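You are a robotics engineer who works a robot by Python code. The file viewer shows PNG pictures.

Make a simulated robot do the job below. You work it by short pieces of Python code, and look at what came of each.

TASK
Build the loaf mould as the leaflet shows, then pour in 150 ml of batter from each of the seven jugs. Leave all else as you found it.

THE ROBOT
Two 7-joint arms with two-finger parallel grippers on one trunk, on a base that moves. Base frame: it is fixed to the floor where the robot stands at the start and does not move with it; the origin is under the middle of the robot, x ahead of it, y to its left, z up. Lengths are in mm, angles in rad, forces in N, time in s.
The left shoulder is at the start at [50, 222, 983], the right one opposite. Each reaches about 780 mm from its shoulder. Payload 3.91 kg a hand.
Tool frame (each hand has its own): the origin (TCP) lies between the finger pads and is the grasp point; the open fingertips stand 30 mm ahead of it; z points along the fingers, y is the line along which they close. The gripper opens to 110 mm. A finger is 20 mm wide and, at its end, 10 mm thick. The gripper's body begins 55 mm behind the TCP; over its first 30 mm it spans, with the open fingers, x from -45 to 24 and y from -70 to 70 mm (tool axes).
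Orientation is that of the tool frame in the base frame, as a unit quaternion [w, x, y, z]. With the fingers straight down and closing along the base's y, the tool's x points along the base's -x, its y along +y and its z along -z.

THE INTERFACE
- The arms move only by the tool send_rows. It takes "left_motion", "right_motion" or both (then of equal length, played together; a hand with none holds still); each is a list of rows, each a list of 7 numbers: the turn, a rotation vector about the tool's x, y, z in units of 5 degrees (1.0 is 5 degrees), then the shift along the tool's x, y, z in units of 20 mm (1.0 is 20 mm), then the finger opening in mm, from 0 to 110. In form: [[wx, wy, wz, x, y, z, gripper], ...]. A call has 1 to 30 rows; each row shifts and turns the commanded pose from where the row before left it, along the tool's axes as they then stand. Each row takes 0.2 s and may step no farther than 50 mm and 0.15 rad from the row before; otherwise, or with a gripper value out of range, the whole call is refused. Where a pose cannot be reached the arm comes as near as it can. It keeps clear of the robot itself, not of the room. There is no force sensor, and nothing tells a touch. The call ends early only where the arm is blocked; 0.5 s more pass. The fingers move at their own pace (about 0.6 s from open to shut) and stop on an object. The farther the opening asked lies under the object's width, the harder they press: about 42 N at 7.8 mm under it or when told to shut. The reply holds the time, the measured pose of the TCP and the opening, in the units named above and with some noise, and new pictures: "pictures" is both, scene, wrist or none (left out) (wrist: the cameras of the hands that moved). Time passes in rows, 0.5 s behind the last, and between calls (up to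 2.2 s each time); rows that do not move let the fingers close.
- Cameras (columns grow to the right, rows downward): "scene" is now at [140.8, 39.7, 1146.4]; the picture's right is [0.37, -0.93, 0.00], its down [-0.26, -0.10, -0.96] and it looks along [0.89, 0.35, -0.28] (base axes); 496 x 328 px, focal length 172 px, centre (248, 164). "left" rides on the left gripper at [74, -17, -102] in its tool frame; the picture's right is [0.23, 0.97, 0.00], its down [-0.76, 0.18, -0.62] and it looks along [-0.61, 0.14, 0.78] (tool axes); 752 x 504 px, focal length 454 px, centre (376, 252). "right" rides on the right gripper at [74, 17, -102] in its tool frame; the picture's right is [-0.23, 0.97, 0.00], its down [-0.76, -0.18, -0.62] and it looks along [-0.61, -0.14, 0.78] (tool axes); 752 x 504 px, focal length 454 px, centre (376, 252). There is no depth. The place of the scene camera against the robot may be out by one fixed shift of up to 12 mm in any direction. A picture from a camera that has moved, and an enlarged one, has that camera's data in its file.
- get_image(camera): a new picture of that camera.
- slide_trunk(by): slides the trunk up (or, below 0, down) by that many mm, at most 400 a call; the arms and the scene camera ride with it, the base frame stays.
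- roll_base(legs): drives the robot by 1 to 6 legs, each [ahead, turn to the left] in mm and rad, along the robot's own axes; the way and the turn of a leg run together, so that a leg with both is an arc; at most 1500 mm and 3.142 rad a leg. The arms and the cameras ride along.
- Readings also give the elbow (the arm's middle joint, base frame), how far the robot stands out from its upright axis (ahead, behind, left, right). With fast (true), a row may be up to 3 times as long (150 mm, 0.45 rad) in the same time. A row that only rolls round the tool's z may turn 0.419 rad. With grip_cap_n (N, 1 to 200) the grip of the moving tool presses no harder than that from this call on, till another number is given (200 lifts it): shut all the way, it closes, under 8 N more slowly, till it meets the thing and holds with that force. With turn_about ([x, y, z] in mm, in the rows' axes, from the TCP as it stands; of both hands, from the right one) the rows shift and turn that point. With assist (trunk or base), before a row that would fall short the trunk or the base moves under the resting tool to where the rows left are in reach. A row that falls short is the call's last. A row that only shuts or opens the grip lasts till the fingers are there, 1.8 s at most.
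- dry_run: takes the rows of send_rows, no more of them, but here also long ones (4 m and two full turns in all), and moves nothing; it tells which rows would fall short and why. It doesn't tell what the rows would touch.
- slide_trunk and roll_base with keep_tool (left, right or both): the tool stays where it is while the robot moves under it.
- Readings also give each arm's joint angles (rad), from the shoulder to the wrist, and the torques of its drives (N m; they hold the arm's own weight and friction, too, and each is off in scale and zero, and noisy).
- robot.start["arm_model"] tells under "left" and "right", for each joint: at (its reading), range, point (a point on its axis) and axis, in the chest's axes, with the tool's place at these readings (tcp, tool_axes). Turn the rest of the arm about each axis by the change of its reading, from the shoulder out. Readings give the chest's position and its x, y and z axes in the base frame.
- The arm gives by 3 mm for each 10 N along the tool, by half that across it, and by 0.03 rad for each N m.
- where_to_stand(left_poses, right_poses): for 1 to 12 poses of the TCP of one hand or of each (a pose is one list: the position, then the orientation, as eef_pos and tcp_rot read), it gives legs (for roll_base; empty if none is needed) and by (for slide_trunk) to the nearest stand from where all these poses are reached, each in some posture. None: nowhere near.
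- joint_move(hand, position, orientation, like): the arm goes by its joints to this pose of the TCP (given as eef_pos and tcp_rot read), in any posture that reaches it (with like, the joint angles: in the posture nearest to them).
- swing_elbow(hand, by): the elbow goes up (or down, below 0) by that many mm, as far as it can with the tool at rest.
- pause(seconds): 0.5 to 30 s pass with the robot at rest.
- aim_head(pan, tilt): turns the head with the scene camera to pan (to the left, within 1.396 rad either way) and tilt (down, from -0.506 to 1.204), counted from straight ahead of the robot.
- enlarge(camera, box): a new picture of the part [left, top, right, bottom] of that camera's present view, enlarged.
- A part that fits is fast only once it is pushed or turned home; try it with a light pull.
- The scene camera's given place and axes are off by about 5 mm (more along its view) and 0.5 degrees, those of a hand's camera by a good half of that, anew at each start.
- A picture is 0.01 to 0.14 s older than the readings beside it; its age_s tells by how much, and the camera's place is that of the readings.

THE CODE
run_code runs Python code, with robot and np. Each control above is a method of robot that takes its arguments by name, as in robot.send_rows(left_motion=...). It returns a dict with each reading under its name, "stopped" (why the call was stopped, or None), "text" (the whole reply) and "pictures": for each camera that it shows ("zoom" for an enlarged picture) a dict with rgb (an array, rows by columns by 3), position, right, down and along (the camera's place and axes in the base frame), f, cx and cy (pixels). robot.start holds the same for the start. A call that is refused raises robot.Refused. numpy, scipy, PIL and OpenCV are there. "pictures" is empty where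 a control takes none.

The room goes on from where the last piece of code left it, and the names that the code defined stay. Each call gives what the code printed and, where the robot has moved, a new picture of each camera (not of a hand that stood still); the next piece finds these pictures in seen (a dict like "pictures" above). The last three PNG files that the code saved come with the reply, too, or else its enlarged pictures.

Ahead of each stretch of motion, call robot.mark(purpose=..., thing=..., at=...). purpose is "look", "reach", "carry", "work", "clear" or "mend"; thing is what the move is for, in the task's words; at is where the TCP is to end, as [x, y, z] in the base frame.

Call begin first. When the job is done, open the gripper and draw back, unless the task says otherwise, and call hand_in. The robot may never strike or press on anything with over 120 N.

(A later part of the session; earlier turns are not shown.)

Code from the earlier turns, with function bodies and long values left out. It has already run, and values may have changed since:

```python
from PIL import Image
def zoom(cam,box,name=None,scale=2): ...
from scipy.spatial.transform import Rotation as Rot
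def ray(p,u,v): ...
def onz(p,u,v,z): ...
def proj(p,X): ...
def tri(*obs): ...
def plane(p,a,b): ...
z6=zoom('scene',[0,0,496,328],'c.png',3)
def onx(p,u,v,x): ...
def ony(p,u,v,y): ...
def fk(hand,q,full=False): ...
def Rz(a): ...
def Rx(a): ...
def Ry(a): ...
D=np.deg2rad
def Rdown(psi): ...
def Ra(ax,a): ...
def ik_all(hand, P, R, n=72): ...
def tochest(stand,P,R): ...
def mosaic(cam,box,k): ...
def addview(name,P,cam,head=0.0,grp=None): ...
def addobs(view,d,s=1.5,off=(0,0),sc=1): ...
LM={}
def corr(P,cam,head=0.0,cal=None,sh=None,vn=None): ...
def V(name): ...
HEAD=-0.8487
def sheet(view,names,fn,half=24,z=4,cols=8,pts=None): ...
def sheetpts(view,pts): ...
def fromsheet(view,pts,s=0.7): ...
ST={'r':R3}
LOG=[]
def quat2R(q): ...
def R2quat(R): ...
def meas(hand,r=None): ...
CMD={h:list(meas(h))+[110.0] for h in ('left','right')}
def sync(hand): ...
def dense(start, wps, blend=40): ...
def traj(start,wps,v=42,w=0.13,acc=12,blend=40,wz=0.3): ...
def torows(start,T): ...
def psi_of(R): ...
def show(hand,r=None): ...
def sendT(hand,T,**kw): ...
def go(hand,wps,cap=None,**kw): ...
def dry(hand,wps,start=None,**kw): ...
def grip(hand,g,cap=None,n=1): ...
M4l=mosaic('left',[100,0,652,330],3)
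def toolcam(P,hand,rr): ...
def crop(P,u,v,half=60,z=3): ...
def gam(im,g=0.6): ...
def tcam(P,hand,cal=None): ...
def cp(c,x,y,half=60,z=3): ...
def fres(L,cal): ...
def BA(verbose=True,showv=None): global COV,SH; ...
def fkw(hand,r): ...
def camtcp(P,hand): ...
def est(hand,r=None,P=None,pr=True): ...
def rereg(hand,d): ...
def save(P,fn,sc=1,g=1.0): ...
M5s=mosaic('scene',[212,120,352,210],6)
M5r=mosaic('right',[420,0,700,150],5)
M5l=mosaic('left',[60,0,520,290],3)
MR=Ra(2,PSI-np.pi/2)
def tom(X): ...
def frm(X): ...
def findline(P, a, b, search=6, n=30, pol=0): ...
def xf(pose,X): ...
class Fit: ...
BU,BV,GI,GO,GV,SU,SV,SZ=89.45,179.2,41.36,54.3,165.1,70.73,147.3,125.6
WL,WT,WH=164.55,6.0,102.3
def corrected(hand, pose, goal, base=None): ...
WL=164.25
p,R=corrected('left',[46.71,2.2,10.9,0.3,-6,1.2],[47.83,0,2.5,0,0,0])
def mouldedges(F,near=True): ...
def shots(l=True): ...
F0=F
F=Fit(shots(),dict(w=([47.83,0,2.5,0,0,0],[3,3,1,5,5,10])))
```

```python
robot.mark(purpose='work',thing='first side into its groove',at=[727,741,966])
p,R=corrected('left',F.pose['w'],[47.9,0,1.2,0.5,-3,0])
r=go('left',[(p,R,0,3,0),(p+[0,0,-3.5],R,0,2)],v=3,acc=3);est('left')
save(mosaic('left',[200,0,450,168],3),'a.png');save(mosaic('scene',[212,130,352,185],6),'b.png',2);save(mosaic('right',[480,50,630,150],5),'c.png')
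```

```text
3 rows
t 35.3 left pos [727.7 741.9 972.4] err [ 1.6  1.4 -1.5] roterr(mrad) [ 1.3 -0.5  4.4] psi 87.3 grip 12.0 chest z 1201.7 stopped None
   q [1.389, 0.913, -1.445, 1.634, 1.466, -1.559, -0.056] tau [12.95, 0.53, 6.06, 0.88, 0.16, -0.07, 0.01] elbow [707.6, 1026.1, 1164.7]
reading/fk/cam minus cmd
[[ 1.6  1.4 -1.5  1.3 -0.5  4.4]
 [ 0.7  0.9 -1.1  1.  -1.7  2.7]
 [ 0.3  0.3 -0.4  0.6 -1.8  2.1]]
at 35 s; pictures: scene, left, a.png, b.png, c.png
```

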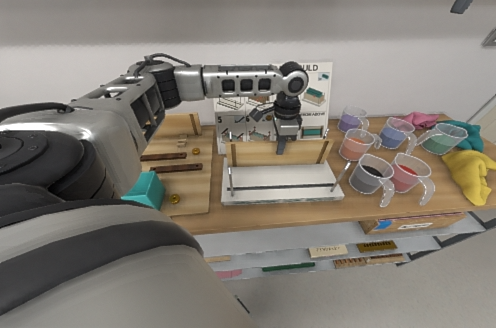

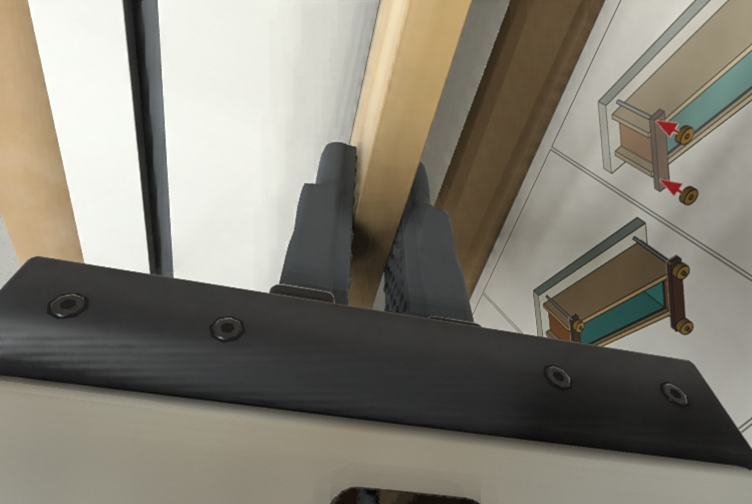

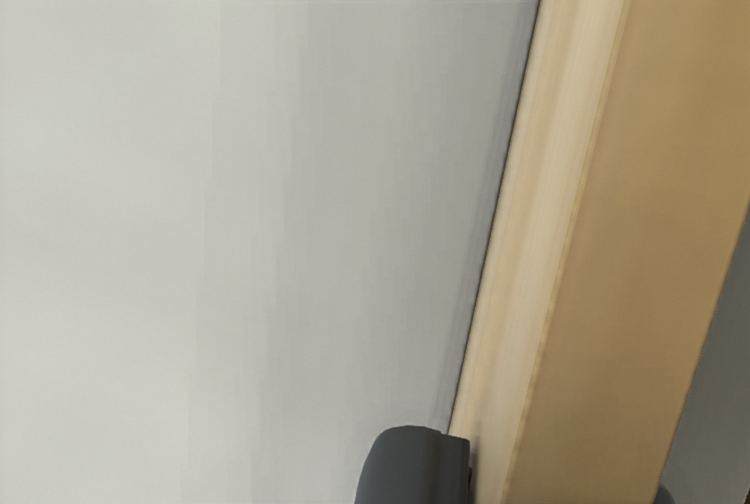

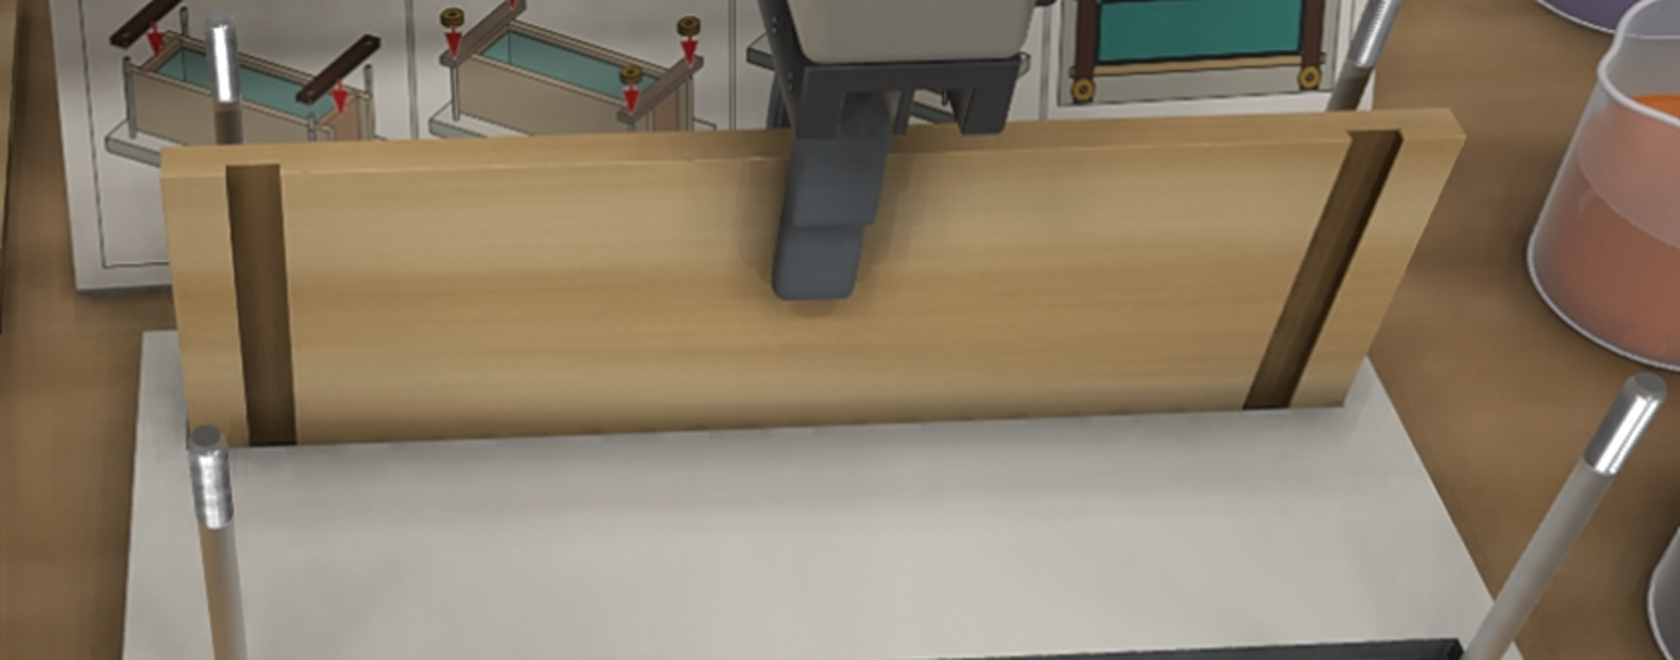

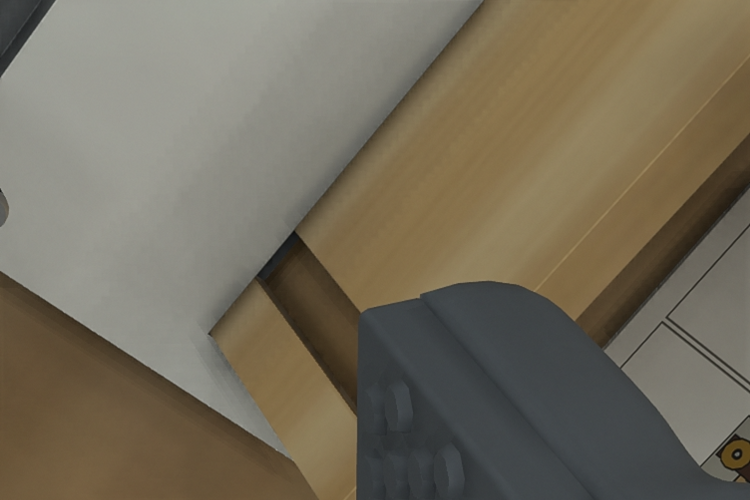

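```python
def jac(hand,r):
    P,R,pts,axs=fk(hand,r[hand+'_joint angles'],True);A=np.array(r['chest axes']).T
    return np.vstack([A@np.cross(axs,(P-pts)/1000).T,A@axs.T])
def force(hand,r,r0):
    # wrench the hand puts on its surroundings, relative to reading r0
    J=jac(hand,r);dt=np.array(r[hand+'_joint torques'])-np.array(r0[hand+'_joint torques']);w=1/np.array([.3,.3,.25,.15,.07,.07,.04])
    A=np.vstack([J.T*w[:,None],np.diag([1/50,1/50,1/50,1/1.5,1/1.5,1/1.5])]);x=np.linalg.lstsq(A,np.concatenate([dt*w,np.zeros(6)]),rcond=None)[0]
    print('F',x[:3],'M',np.round(x[3:],2).tolist());return x
rfree=ST['r']
r=go('left',[(CMD['left'][0]+[0,0,-11],None,0)],v=4,acc=4);est('left');force('left',r,rfree)
save(mosaic('scene',[212,130,352,185],6),'b.png',2)
```

```text
4 rows
t 36.2 left pos [727.6 740.1 967.2] err [ 1.5 -0.4  4.3] roterr(mrad) [-3.  -4.6  3. ] psi 87.2 grip 12.0 chest z 1202.3 stopped None
   q [1.377, 0.911, -1.445, 1.628, 1.456, -1.548, -0.059] tau [7.35, -0.57, 2.78, -0.05, -0.16, 0.43, 0.05] elbow [704.1, 1032.2, 1166.1]
reading/fk/cam minus cmd
[[ 1.5 -0.4  4.3 -3.  -4.6  3. ]
 [ 1.5  0.8  6.  -1.2 -5.1  3.6]
 [ 0.2  1.1  6.7 -0.4 -5.3  2.3]]
F [  2.   -4.8 -14.1] M [0.39, 0.08, 0.04]
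at 36 s; pictures: scene, left, b.png
```

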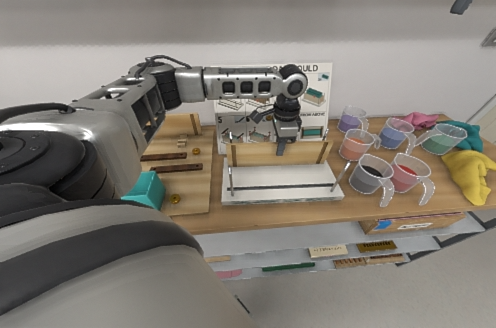

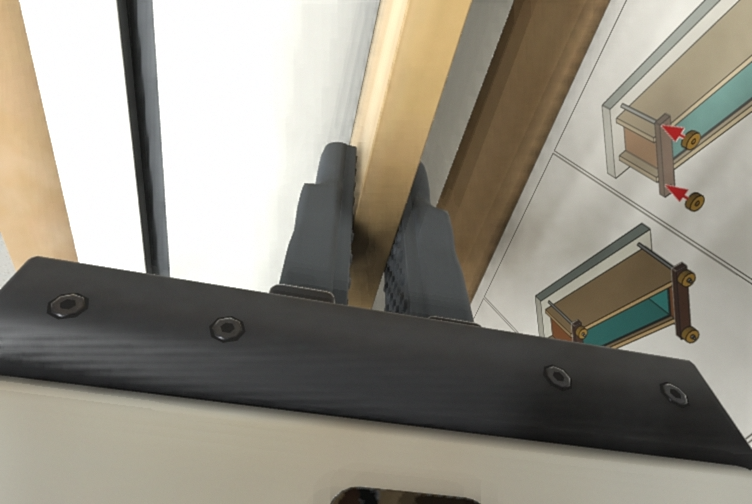

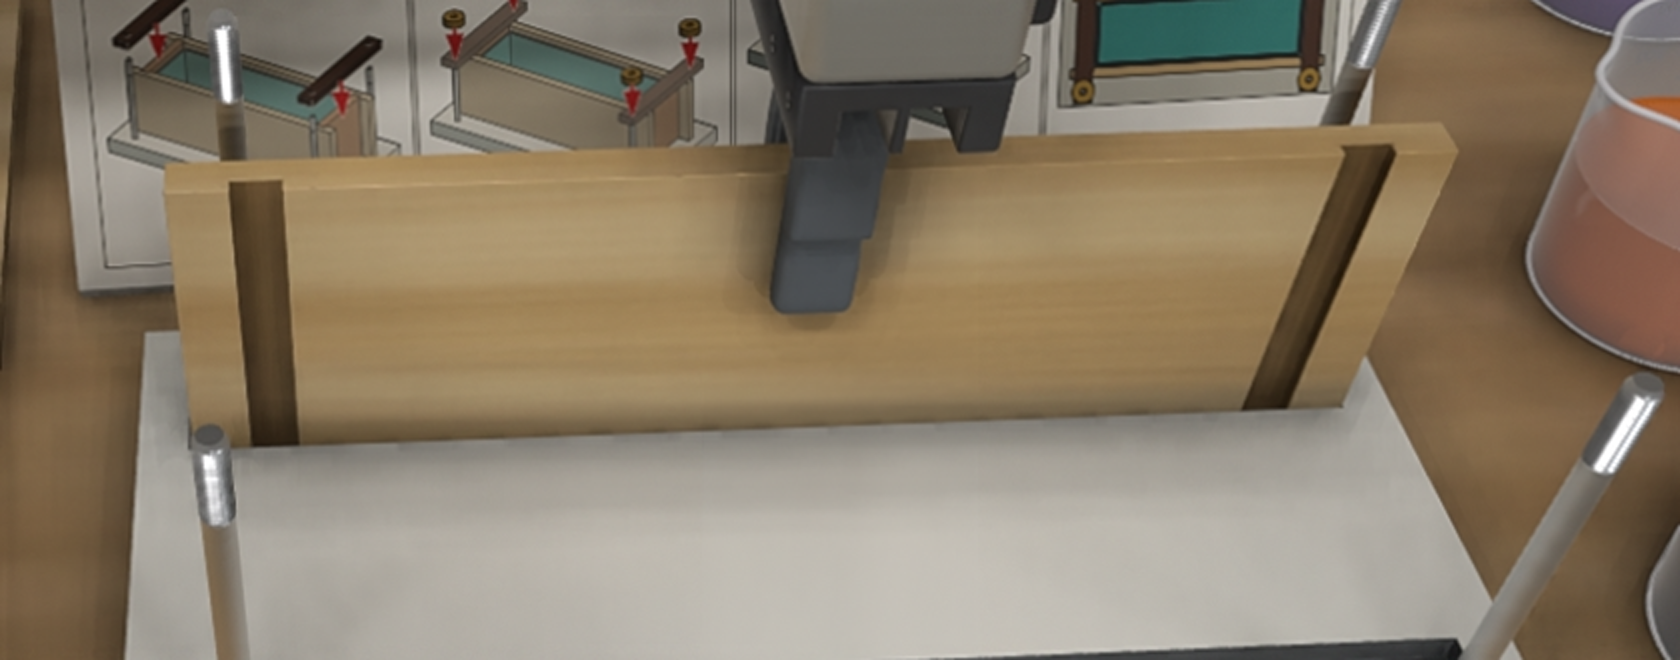

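```python
def studpts(F,v='s',rad=9):
    pass
F0=F;F=Fit(shots(),dict(w=([47.83,0,-8,0,0,0],[0.3,1,3,10,10,3])));F.vn['s']=F0.vn['s'];F.vn['r']=F0.vn['r']
mouldedges(F)
F.edge('l',None,[-GI,-70,0],[-GI,35,0],15,pol=0);F.edge('l',None,[-GO,-70,0],[-GO,35,0],15);F.edge('l',None,[BU,-30,0],[BU,35,0],15)
F.point('s',None,[-SU,SV,SZ],209/2,(436+120)/2);F.point('s',None,[-SU,-SV,SZ],1643/2,(385+120)/2);F.point('s',None,[SU,SV,SZ],222/2,(20+120)/2)
F.solve(False)
F.edge('s','w',[-WT,WL,18],[-WT,WL,WH-5],4);F.edge('s','w',[-WT,-WL,18],[-WT,-WL,WH-5],4)
F.edge('s','w',[WT,40,WH],[WT,140,WH],4);F.edge('s','w',[WT,-160,WH],[WT,-70,WH],4)
F.edge('r','w',[-WT,-WL,15],[-WT,-WL,45],8);F.edge('r','w',[WT,-100,WH],[WT,-50,WH],6);F.edge('l','w',[WT,-5,WH],[WT,50,WH],4,px=[(1230,10),(1085,470)])
F.solve()
F.draw('s','a.png',2);F.draw('l','c.png',1,extra=[(None,[-GO,-60,-d],[-GO,-50+d*5,-d]) for d in (6,8,10,12)],g=0.6)
```

```text
s [ 0.4 -0.1 -0.4  0.1 -0.9  0.7]
r [-0.1  0.1  0.7 -0.9 -1.3  0.5]
l [-0.5 -0.5  0.5 -0.4  0.2 -1.4]
w [47.79, -0.54, -8.15, 0.29, -4.91, -0.31] +- [0.27, 0.16, 0.35, 1.96, 3.38, 1.58]
at 36 s; pictures: a.png, c.png
```

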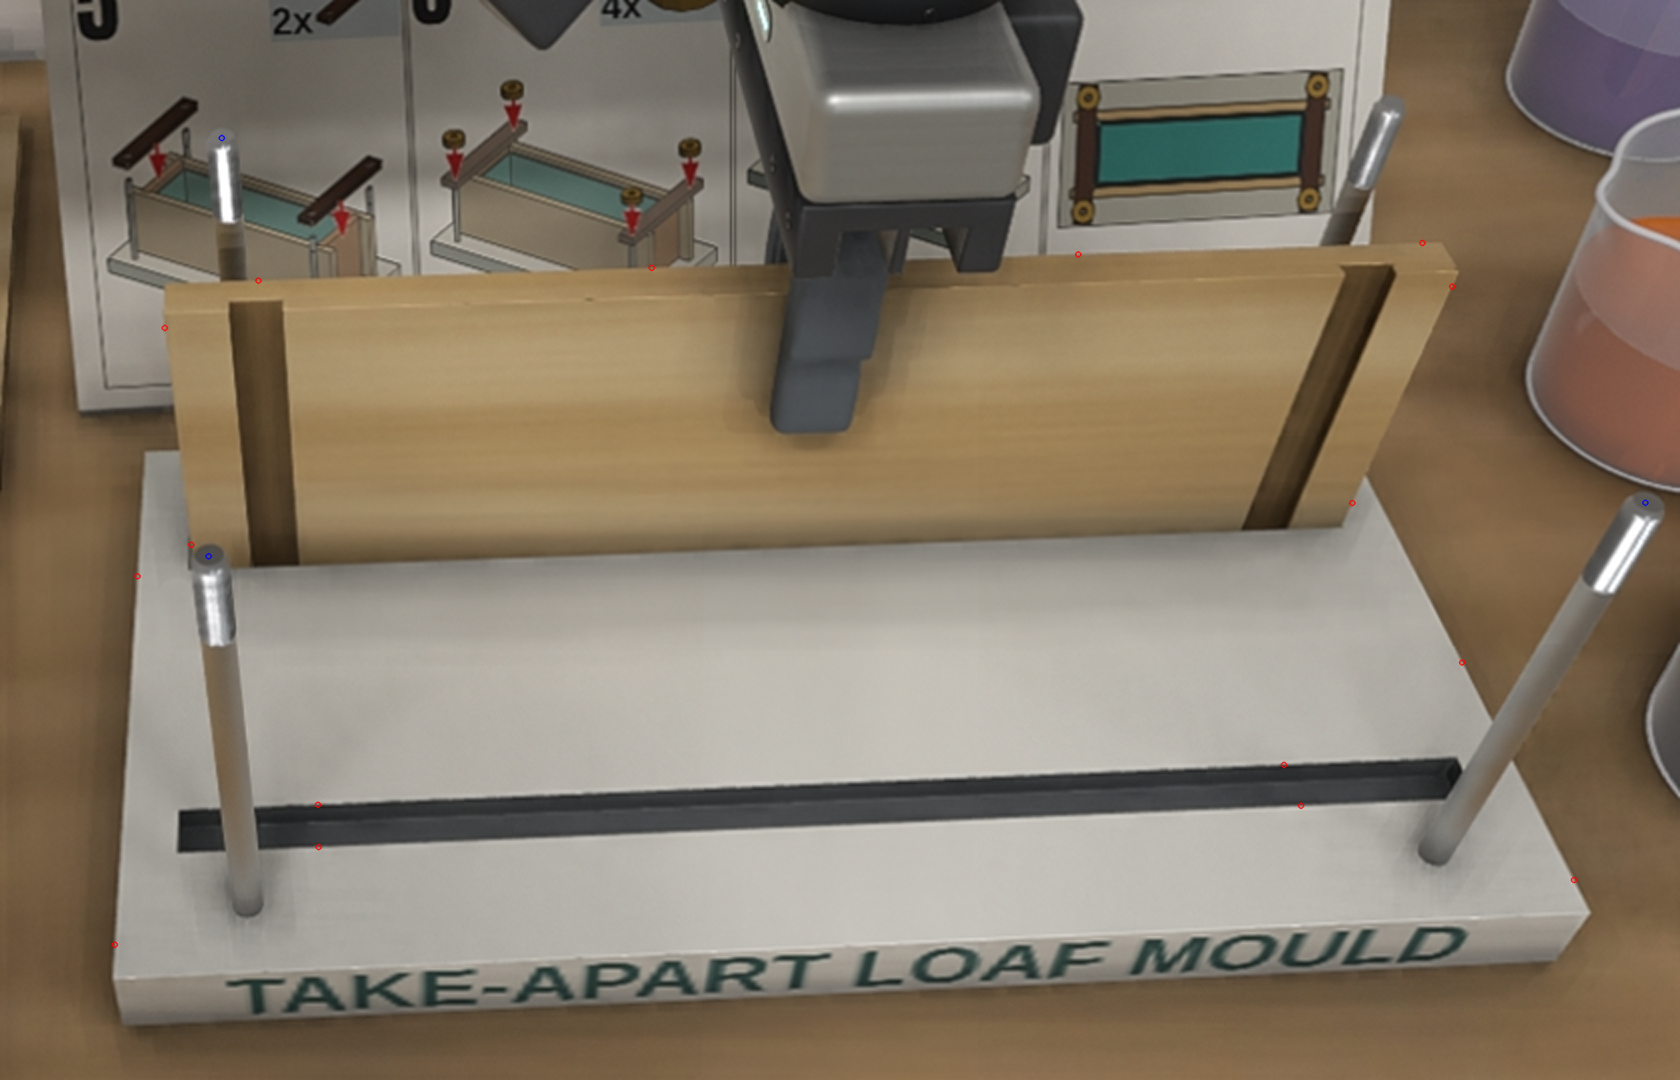

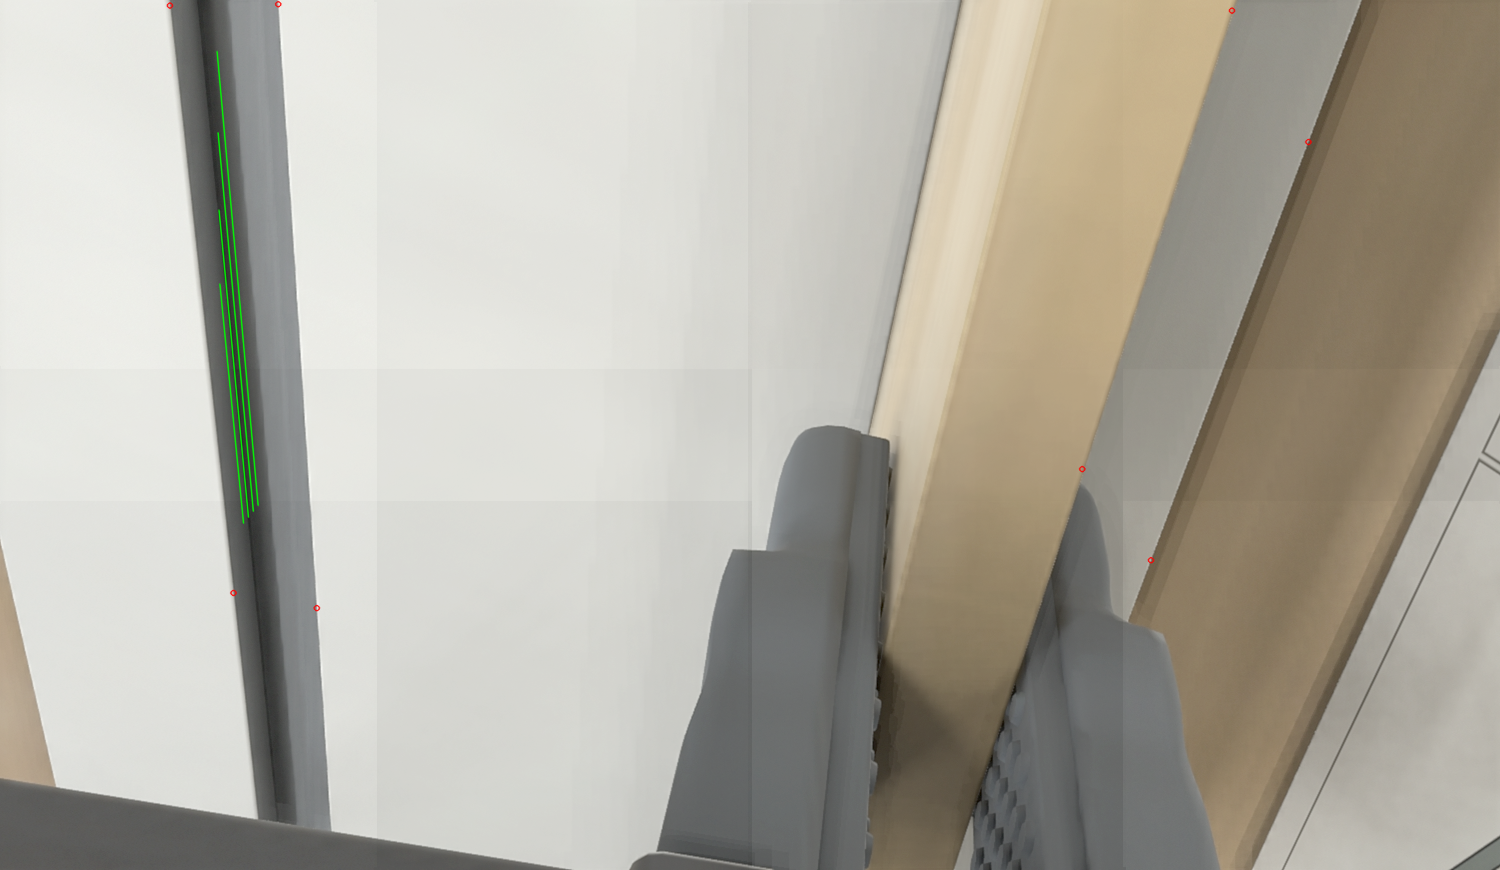

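```python
pc=CMD['left'][0].copy()
r=go('left',[(pc+[0,0,8.5],None,0)],v=5,acc=5);est('left');force('left',r,rfree)
save(mosaic('scene',[212,130,352,185],6),'b.png',2)
```

```text
3 rows
t 37.2 left pos [728.4 741.3 969.1] err [ 2.3  0.8 -2.3] roterr(mrad) [ 1.3 -0.5  3. ] psi 87.2 grip 12.0 chest z 1201.6 stopped None
   q [1.381, 0.913, -1.442, 1.632, 1.461, -1.555, -0.058] tau [13.78, 0.18, 6.13, 0.84, 0.01, -0.11, 0.04] elbow [704.1, 1032.2, 1166.1]
reading/fk/cam minus cmd
[[ 2.3  0.8 -2.3  1.3 -0.5  3. ]
 [ 1.   0.9 -1.2  0.3 -1.9  2.8]
 [ 0.3  0.2 -0.   0.8 -2.3  2. ]]
F [ 0.3 -1.6  1.1] M [0.35, -0.11, 0.03]
at 37 s; pictures: scene, b.png
```

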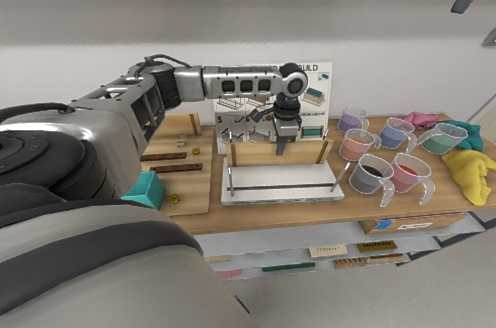

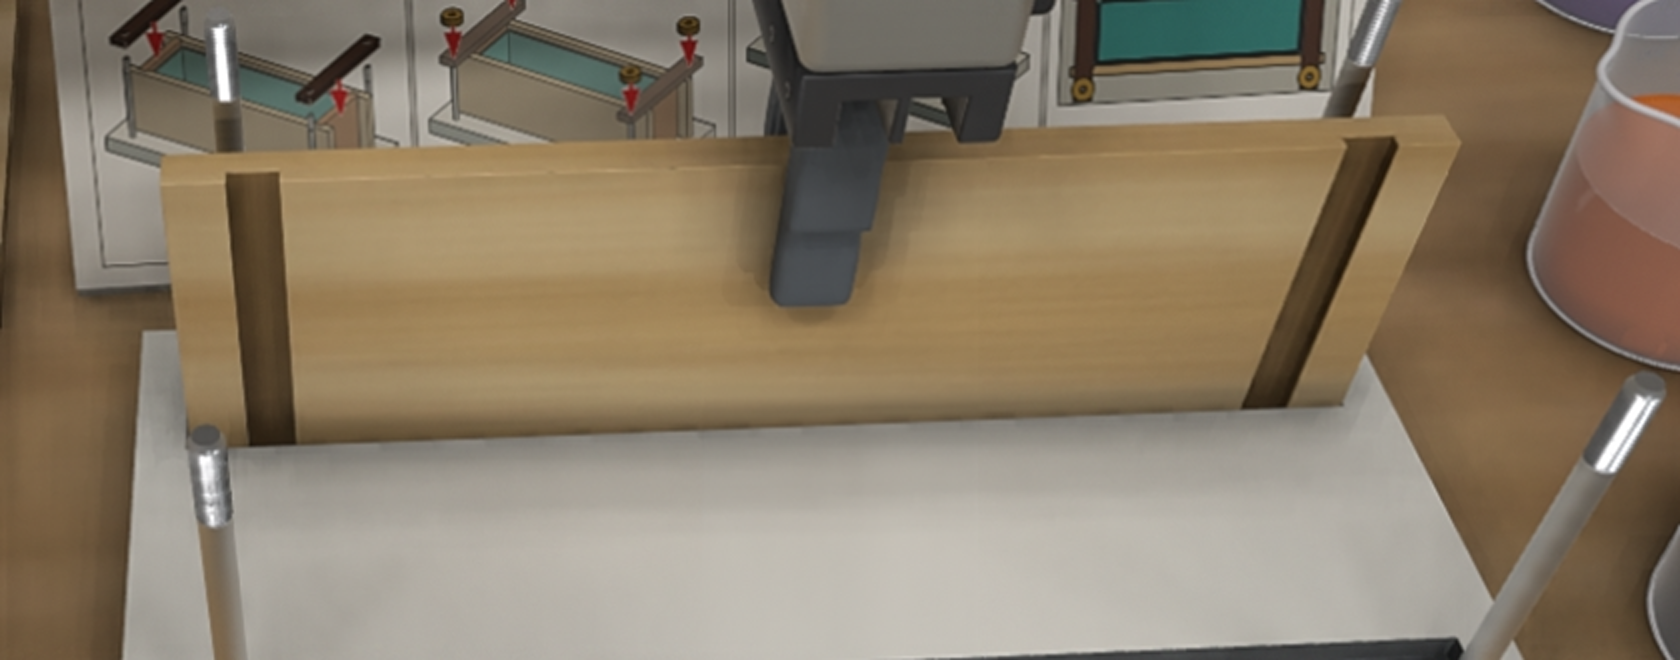

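```python
r=go('left',[(pc+[0,0,24],None,0,8,0),(pc+[0,0,15],None,0,6,0),(pc+[0,0,9],None,0,3)],v=8,acc=6);d=est('left');force('left',r,rfree)
if d[2]<1.2:
    r=go('left',[(pc+[0,0,-7],None,0)],v=4,acc=4);est('left');force('left',r,rfree)
Ma=mosaic('scene',[212,130,352,185],6);save(Ma,'b.png',2)
```

```text
6 rows
t 38.6 left pos [727.9 741.3 969.3] err [ 1.8  0.8 -2.6] roterr(mrad) [ 2.6 -7.6  5.8] psi 87.4 grip 12.0 chest z 1206.0 stopped None
   q [1.372, 0.913, -1.445, 1.635, 1.452, -1.546, -0.054] tau [12.67, 0.86, 5.87, 1.42, 0.39, -0.07, 0.09] elbow [705.4, 1026.9, 1168.5]
reading/fk/cam minus cmd
[[ 1.8  0.8 -2.6  2.6 -7.6  5.8]
 [ 0.2  0.6 -2.   0.7 -4.5  3.5]
 [ 0.5  1.2 -0.8  0.8 -4.8  3. ]]
F [-2.4  3.  -0. ] M [-0.56, -0.22, 0.08]
5 rows
t 39.8 left pos [726.1 742.1 967.9] err [-0.   1.6 12. ] roterr(mrad) [ 1.1 -9.   5.8] psi 87.4 grip 12.0 chest z 1207.2 stopped None
   q [1.363, 0.909, -1.443, 1.627, 1.445, -1.539, -0.061] tau [2.26, -1.58, -0.39, -0.34, -0.15, 1.07, 0.06] elbow [702.4, 1028.5, 1165.8]
reading/fk/cam minus cmd
[[-0.   1.6 12.   1.1 -9.   5.8]
 [-0.3  1.6 13.2 -2.3 -7.9  0.7]
 [-0.3  1.  13.3 -1.3 -9.3  3.9]]
F [  1.8  -7.  -27.1] M [0.15, 0.03, 0.05]
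at 40 s; pictures: scene, b.png
```

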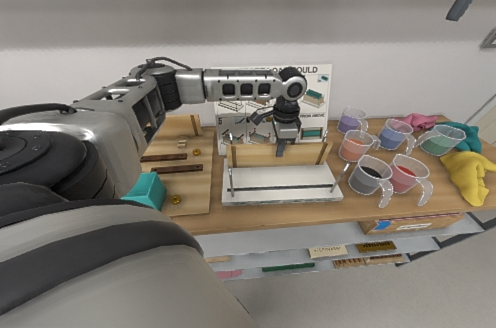

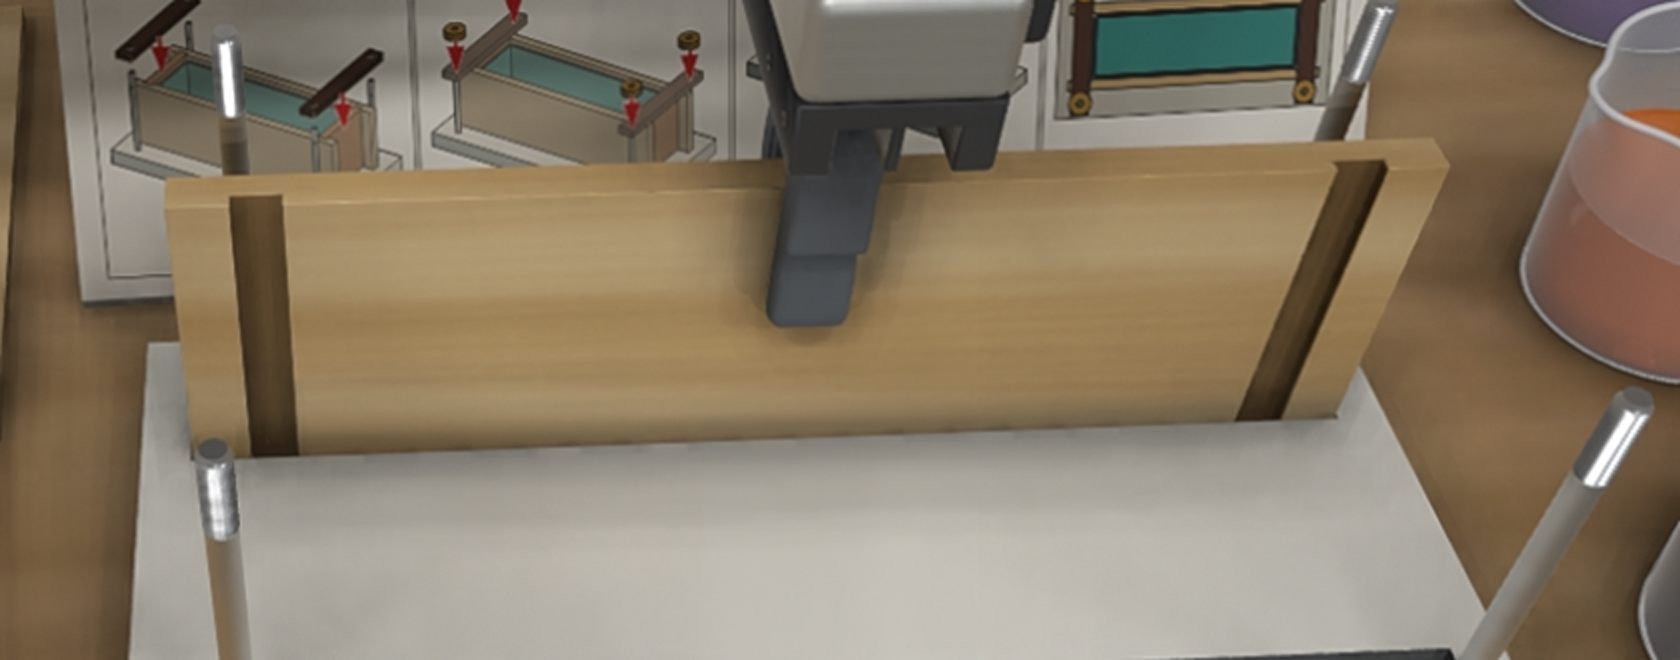

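```python
r=go('left',[(pc+[0,0,8.0],None,0)],v=5,acc=4);est('left');force('left',r,rfree)
def wallfit(u0,z0,vn=None):
    global F
    F=Fit(shots(False),dict(w=([u0,0,z0,0,0,0],[0.3,1,3,10,10,3])))
    mouldedges(F);F.solve(False)
    F.edge('s','w',[-WT,WL,18],[-WT,WL,WH-5],4);F.edge('s','w',[-WT,-WL,18],[-WT,-WL,WH-5],4)
    F.edge('s','w',[WT,40,WH],[WT,140,WH],5);F.edge('s','w',[WT,-160,WH],[WT,-70,WH],5)
    F.edge('r','w',[-WT,-WL,15],[-WT,-WL,45],8);F.edge('r','w',[WT,-100,WH],[WT,-50,WH],6)
    F.solve()
wallfit(47.83,-7);F.draw('s','a.png',2)
```

```text
4 rows
t 40.8 left pos [726.6 742.1 967.9] err [ 0.5  1.6 -3. ] roterr(mrad) [ 1.3 -0.5  3. ] psi 87.2 grip 12.0 chest z 1204.3 stopped None
   q [1.363, 0.915, -1.438, 1.634, 1.45, -1.545, -0.058] tau [12.71, 1.06, 6.23, 0.95, 0.23, -0.26, 0.02] elbow [708.5, 1030.8, 1166.3]
reading/fk/cam minus cmd
[[ 0.5  1.6 -3.   1.3 -0.5  3. ]
 [ 1.8  1.7 -4.4 -0.1 -1.5  3.1]
 [ 1.1  1.  -1.8 -1.5 -3.5  1.7]]
F [-0.4  2.   0.6] M [-0.2, -0.01, 0.01]
s [-0.   0.1  0.4  0.  -0.2  0.3]
r [ 0.1  0.   0.1  0.  -0.4  0.6]
w [47.83, 0.01, -8.92, 0.4, 1.45, 0.09] +- [0.27, 0.16, 0.47, 2.13, 4.4, 2.03]
at 41 s; pictures: scene, a.png
```

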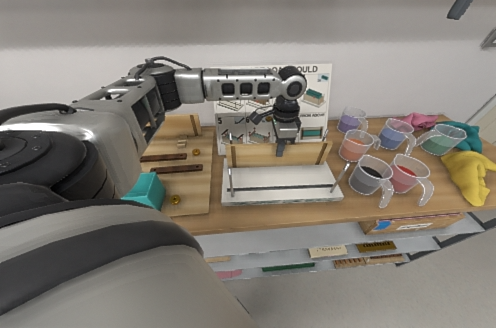

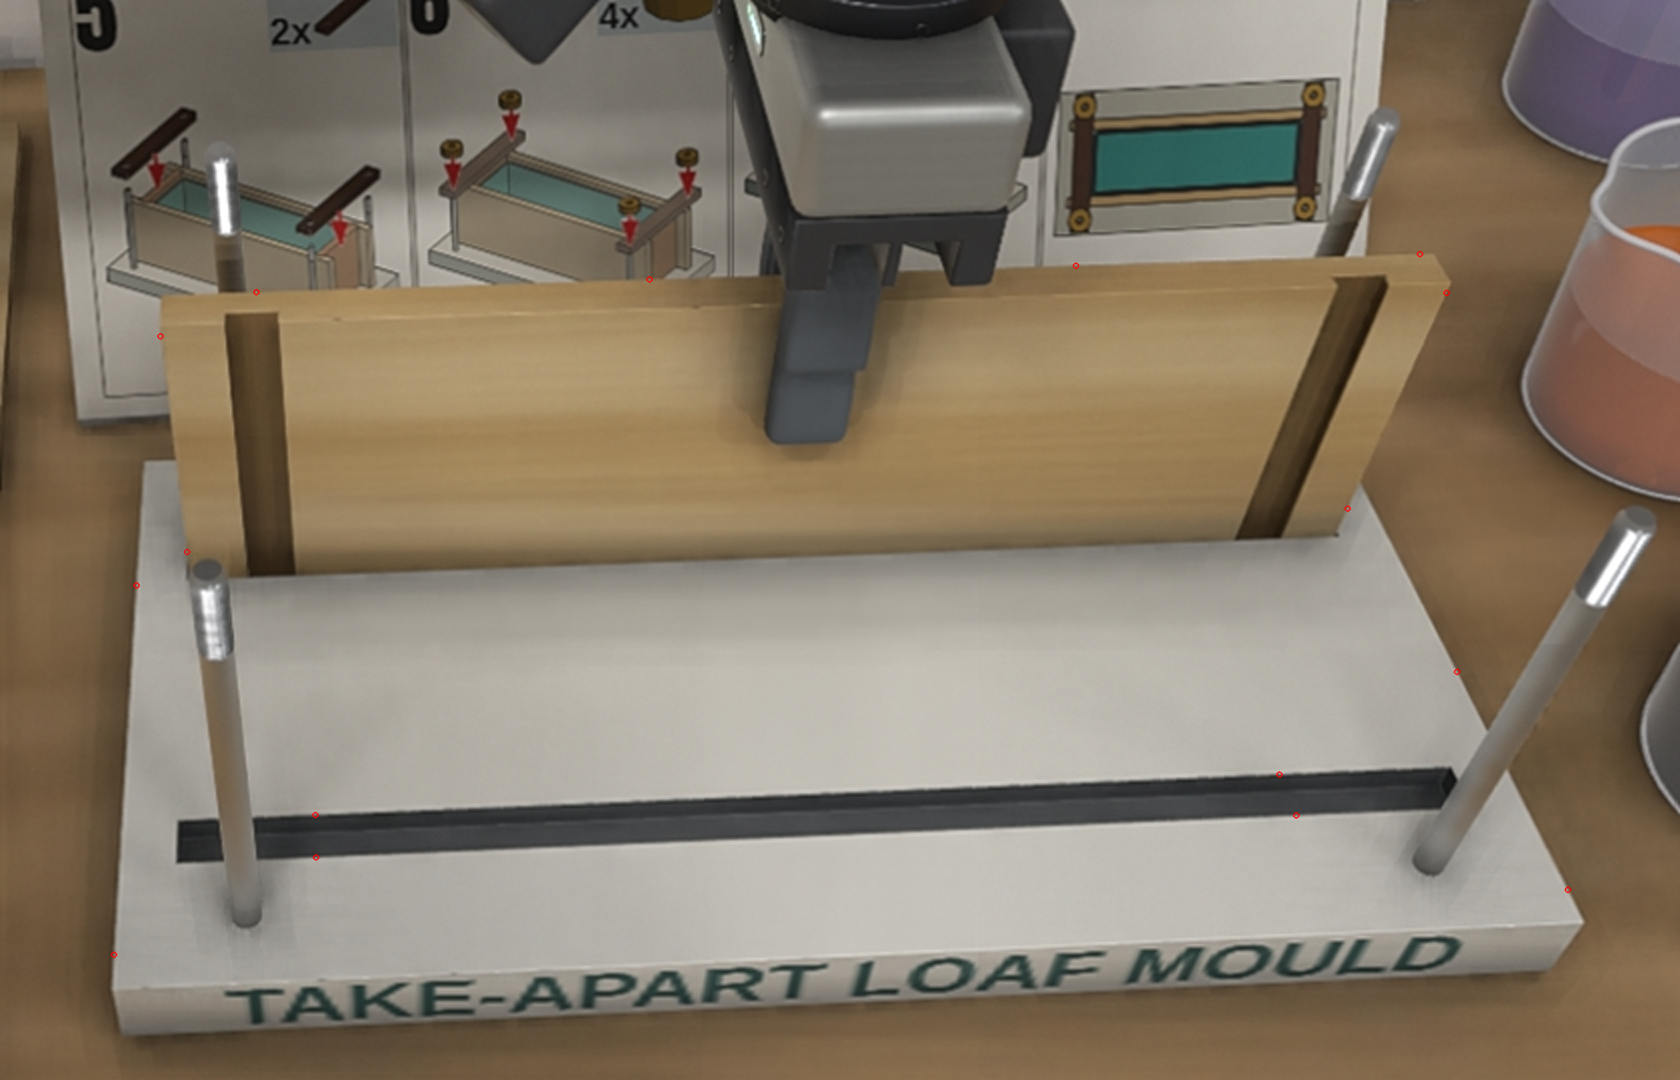

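```python
r=go('left',[(pc+[0,0,9.7],None,0)],v=5,acc=4);est('left');force('left',r,rfree)
wallfit(47.83,-7.5)
```

```text
1 rows
t 41.3 left pos [728.7 741.8 970. ] err [ 2.6  1.3 -2.6] roterr(mrad) [2.8 0.9 3. ] psi 87.2 grip 12.0 chest z 1204.6 stopped None
   q [1.367, 0.915, -1.436, 1.632, 1.452, -1.55, -0.059] tau [13.68, 0.31, 6.24, 0.88, 0.05, -0.12, 0.0] elbow [704.3, 1028.9, 1168.6]
reading/fk/cam minus cmd
[[ 2.6  1.3 -2.6  2.8  0.9  3. ]
 [ 2.7  1.7 -3.5  0.2 -2.4  4.5]
 [ 0.7  0.1 -1.9 -0.9  0.5  3.1]]
F [ 0.2 -1.   1.2] M [0.25, -0.07, -0.01]
s [-0.   0.   0.5  0.  -0.1  0.3]
r [ 0.1 -0.   0.2  0.  -0.5  0.7]
w [47.87, 0.4, -6.91, 2.06, 3.15, 0.41] +- [0.27, 0.16, 0.47, 2.12, 4.44, 2.04]
at 41 s; pictures: scene, 258_zoom.png, 259_zoom.png, 260_zoom.png
```

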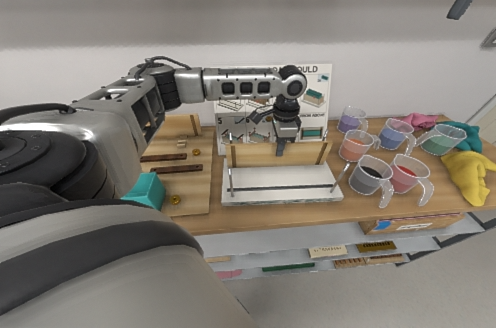

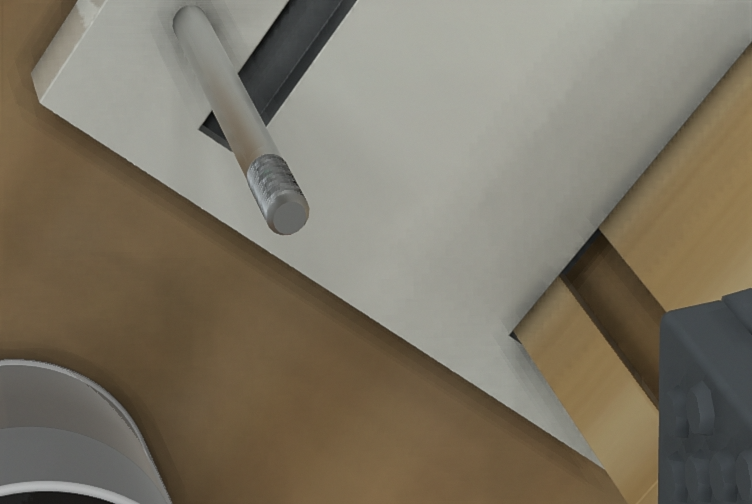

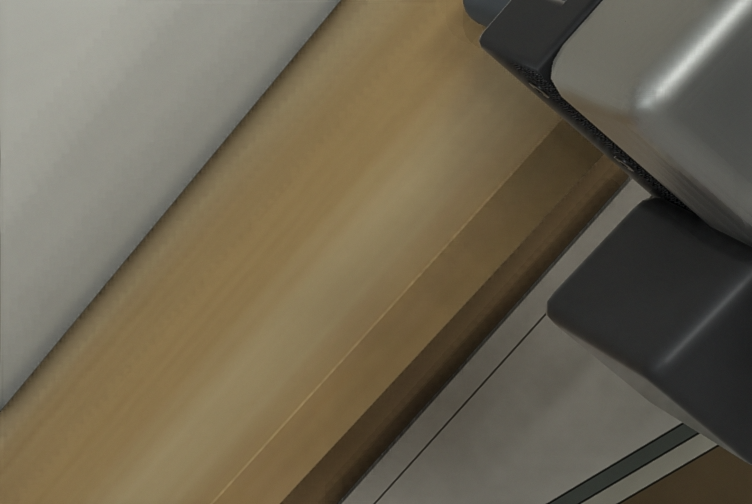

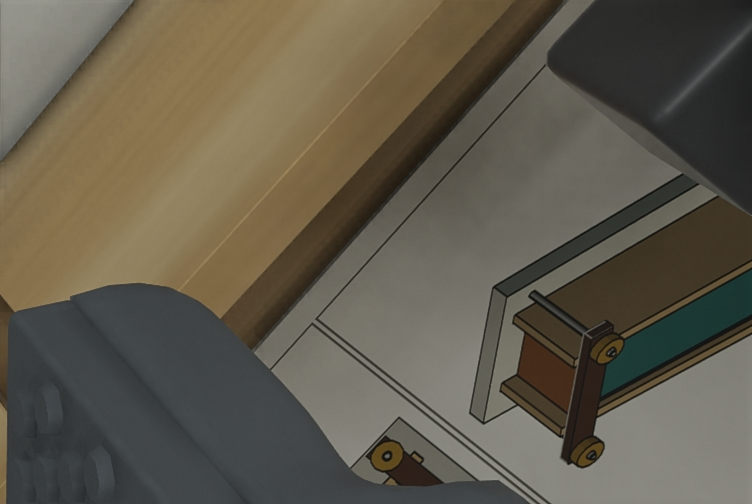

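```python
r=go('left',[(pc+[0,0,27],None,0,8,0),(pc+[0,0,17],None,0,6,0),(pc+[0,0,10.5],None,0,3)],v=8,acc=6);d=est('left');force('left',r,rfree)
if d[2]<0.5:
    r=go('left',[(pc+[0,0,-3],None,0,4,0),(pc+[0,0,6],None,0,6)],v=6,acc=5);est('left');force('left',r,rfree)
wallfit(47.83,-8);F.draw('s','a.png',1)
```

```text
7 rows
t 43.2 left pos [728.3 742.7 969.6] err [ 2.2  2.2 -3.8] roterr(mrad) [ 1.3 -3.3  3. ] psi 87.2 grip 12.0 chest z 1204.6 stopped None
   q [1.363, 0.915, -1.429, 1.635, 1.449, -1.555, -0.058] tau [12.76, 0.57, 5.94, 0.88, 0.17, -0.03, 0.07] elbow [704.3, 1028.9, 1168.6]
reading/fk/cam minus cmd
[[ 2.2  2.2 -3.8  1.3 -3.3  3. ]
 [ 2.1  1.9 -3.7  0.9 -3.2  3.3]
 [-0.7  0.5 -1.8  0.4 -2.8  4. ]]
F [-0.3  0.2 -0.5] M [-0.08, -0.04, 0.06]
6 rows
t 44.6 left pos [727.2 741.6 967.5] err [ 1.1  1.1 -1.4] roterr(mrad) [ 1.3 -3.3  3. ] psi 87.2 grip 12.0 chest z 1204.4 stopped None
   q [1.354, 0.911, -1.426, 1.63, 1.443, -1.55, -0.059] tau [12.08, 0.54, 5.54, 0.85, 0.22, -0.23, 0.06] elbow [703.0, 1029.2, 1166.4]
reading/fk/cam minus cmd
[[ 1.1  1.1 -1.4  1.3 -3.3  3. ]
 [ 2.   1.  -2.4 -0.4 -3.2  3.7]
 [-0.7  0.9  0.8 -0.9 -3.2  4. ]]
F [-0.3  0.2 -1.4] M [0.11, -0.0, 0.05]
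s [ 0.   0.   0.4  0.  -0.1  0.3]
r [ 0.1 -0.   0.1 -0.  -0.4  0.6]
w [47.84, -0.69, -8.95, 0.23, 0.56, -0.06] +- [0.27, 0.16, 0.47, 2.13, 4.41, 2.04]
at 45 s; pictures: scene, a.png
```

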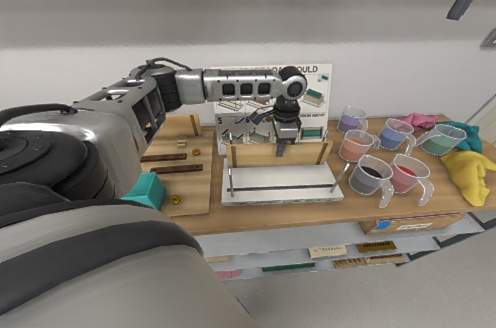

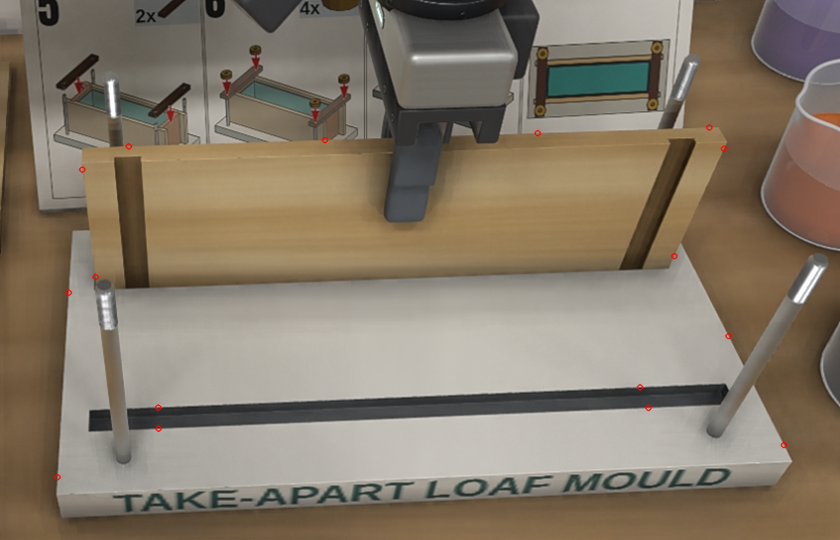

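```python
Sc=corr(z6,'scene')
print([onx(Sc,u/3,v/3,403-24) for u,v in [(907,190),(1256,155),(900,300),(1232,285),(868,310),(1268,278)]])
Vl=V('l2');print('table back edge',onz(Vl,560+1135,1205,865),onz(Vl,560+30,1046,865),onz(Vl,560+175,1066,865))
Vl=V('l4');print(onz(Vl,1610,20,865),onz(Vl,1235,735,865),onz(Vl,1640,20,865))
print([LM[k] for k in ('s2_nl','s2_fl','s2_nr','s2_fr')])
Image.fromarray(gam(M4l['rgb'][:,1100:],0.6)).save('a.png')
```

```text
[array([ 379. ,   66. , 1206.8]), array([ 379. ,  -41.4, 1207.2]), array([ 379. ,   65.3, 1166.1]), array([ 379. ,  -43.6, 1168.3]), array([ 379. ,   78.2, 1162.4]), array([ 379. ,  -52.8, 1170.2])]
table back edge [1022. 1392.  865.] [1018.9  919.8  865. ] [1018.8  977.7  865. ]
[1022.6 1233.2  865. ] [1023.1 1055.7  865. ] [1028.2 1234.5  865. ]
[array([ 935.4, 1341.8,  971. ]), array([ 947.2, 1341.9,  971. ]), array([ 935.1, 1013. ,  970.9]), array([ 946.8, 1013.1,  970.9])]
at 45 s; pictures: a.png
```

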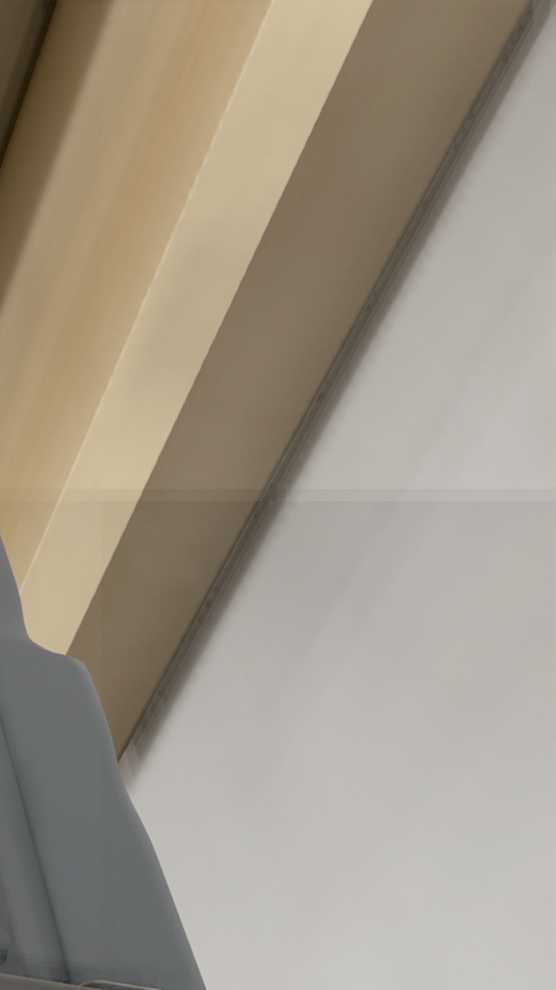

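```python
rereg('left',np.array([0.8,0.9,-1.5,0,-1.5,2.5]))
p0=CMD['left'][0].copy();R270=Rdown(D(270))
wp=[(p0+[0,0,70],None,36,25,25),([745,900,1085],Rdown(D(150)),36,None,70),([820,1130,1070],Rdown(D(235)),36,None,60),([941.2,1177.4,1030],R270,36)]
dry('left',wp,w=0.145)
robot.mark(purpose='clear',thing='first side of the loaf mould',at=[float(x) for x in p0+[0,0,70]])
r=grip('left',36)
robot.mark(purpose='reach',thing='second side of the loaf mould',at=[941,1177,960])
r=go('left',wp,w=0.145);est('left')
M6l=mosaic('left',[100,0,752,330],3);save(M6l,'a.png')
```

```text
28 rows: every row is in reach
t 45.2 left pos [727.2 742.4 966.8] err [ 0.3  1.  -0.6] roterr(mrad) [ 1.3 -1.8  0.5] psi 87.2 grip 35.7 chest z 1204.6 stopped None
   q [1.351, 0.911, -1.426, 1.63, 1.442, -1.548, -0.059] tau [12.0, 0.2, 5.38, 0.48, 0.06, -0.07, 0.02] elbow [703.0, 1029.2, 1166.4]
28 rows
t 51.3 left pos [ 943.1 1177.4 1031. ] err [1.9 0.  1. ] roterr(mrad) [-1.4  1.4 -2.8] psi -90.2 grip 35.7 chest z 1202.1 stopped None
   q [1.45, 1.518, -1.347, 0.812, 1.497, -1.642, 1.709] tau [4.68, 1.86, 3.38, 0.59, 0.13, -0.01, 0.08] elbow [656.0, 1199.3, 1202.8]
reading/fk/cam minus cmd
[[ 1.9  0.   1.  -1.4  1.4 -2.8]
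 [ 1.4 -1.1  1.1 -1.6  1.1 -1.2]
 [ 0.2  1.   1.7 -2.   1.6 -1.1]]
at 51 s; pictures: scene, left, a.png
```

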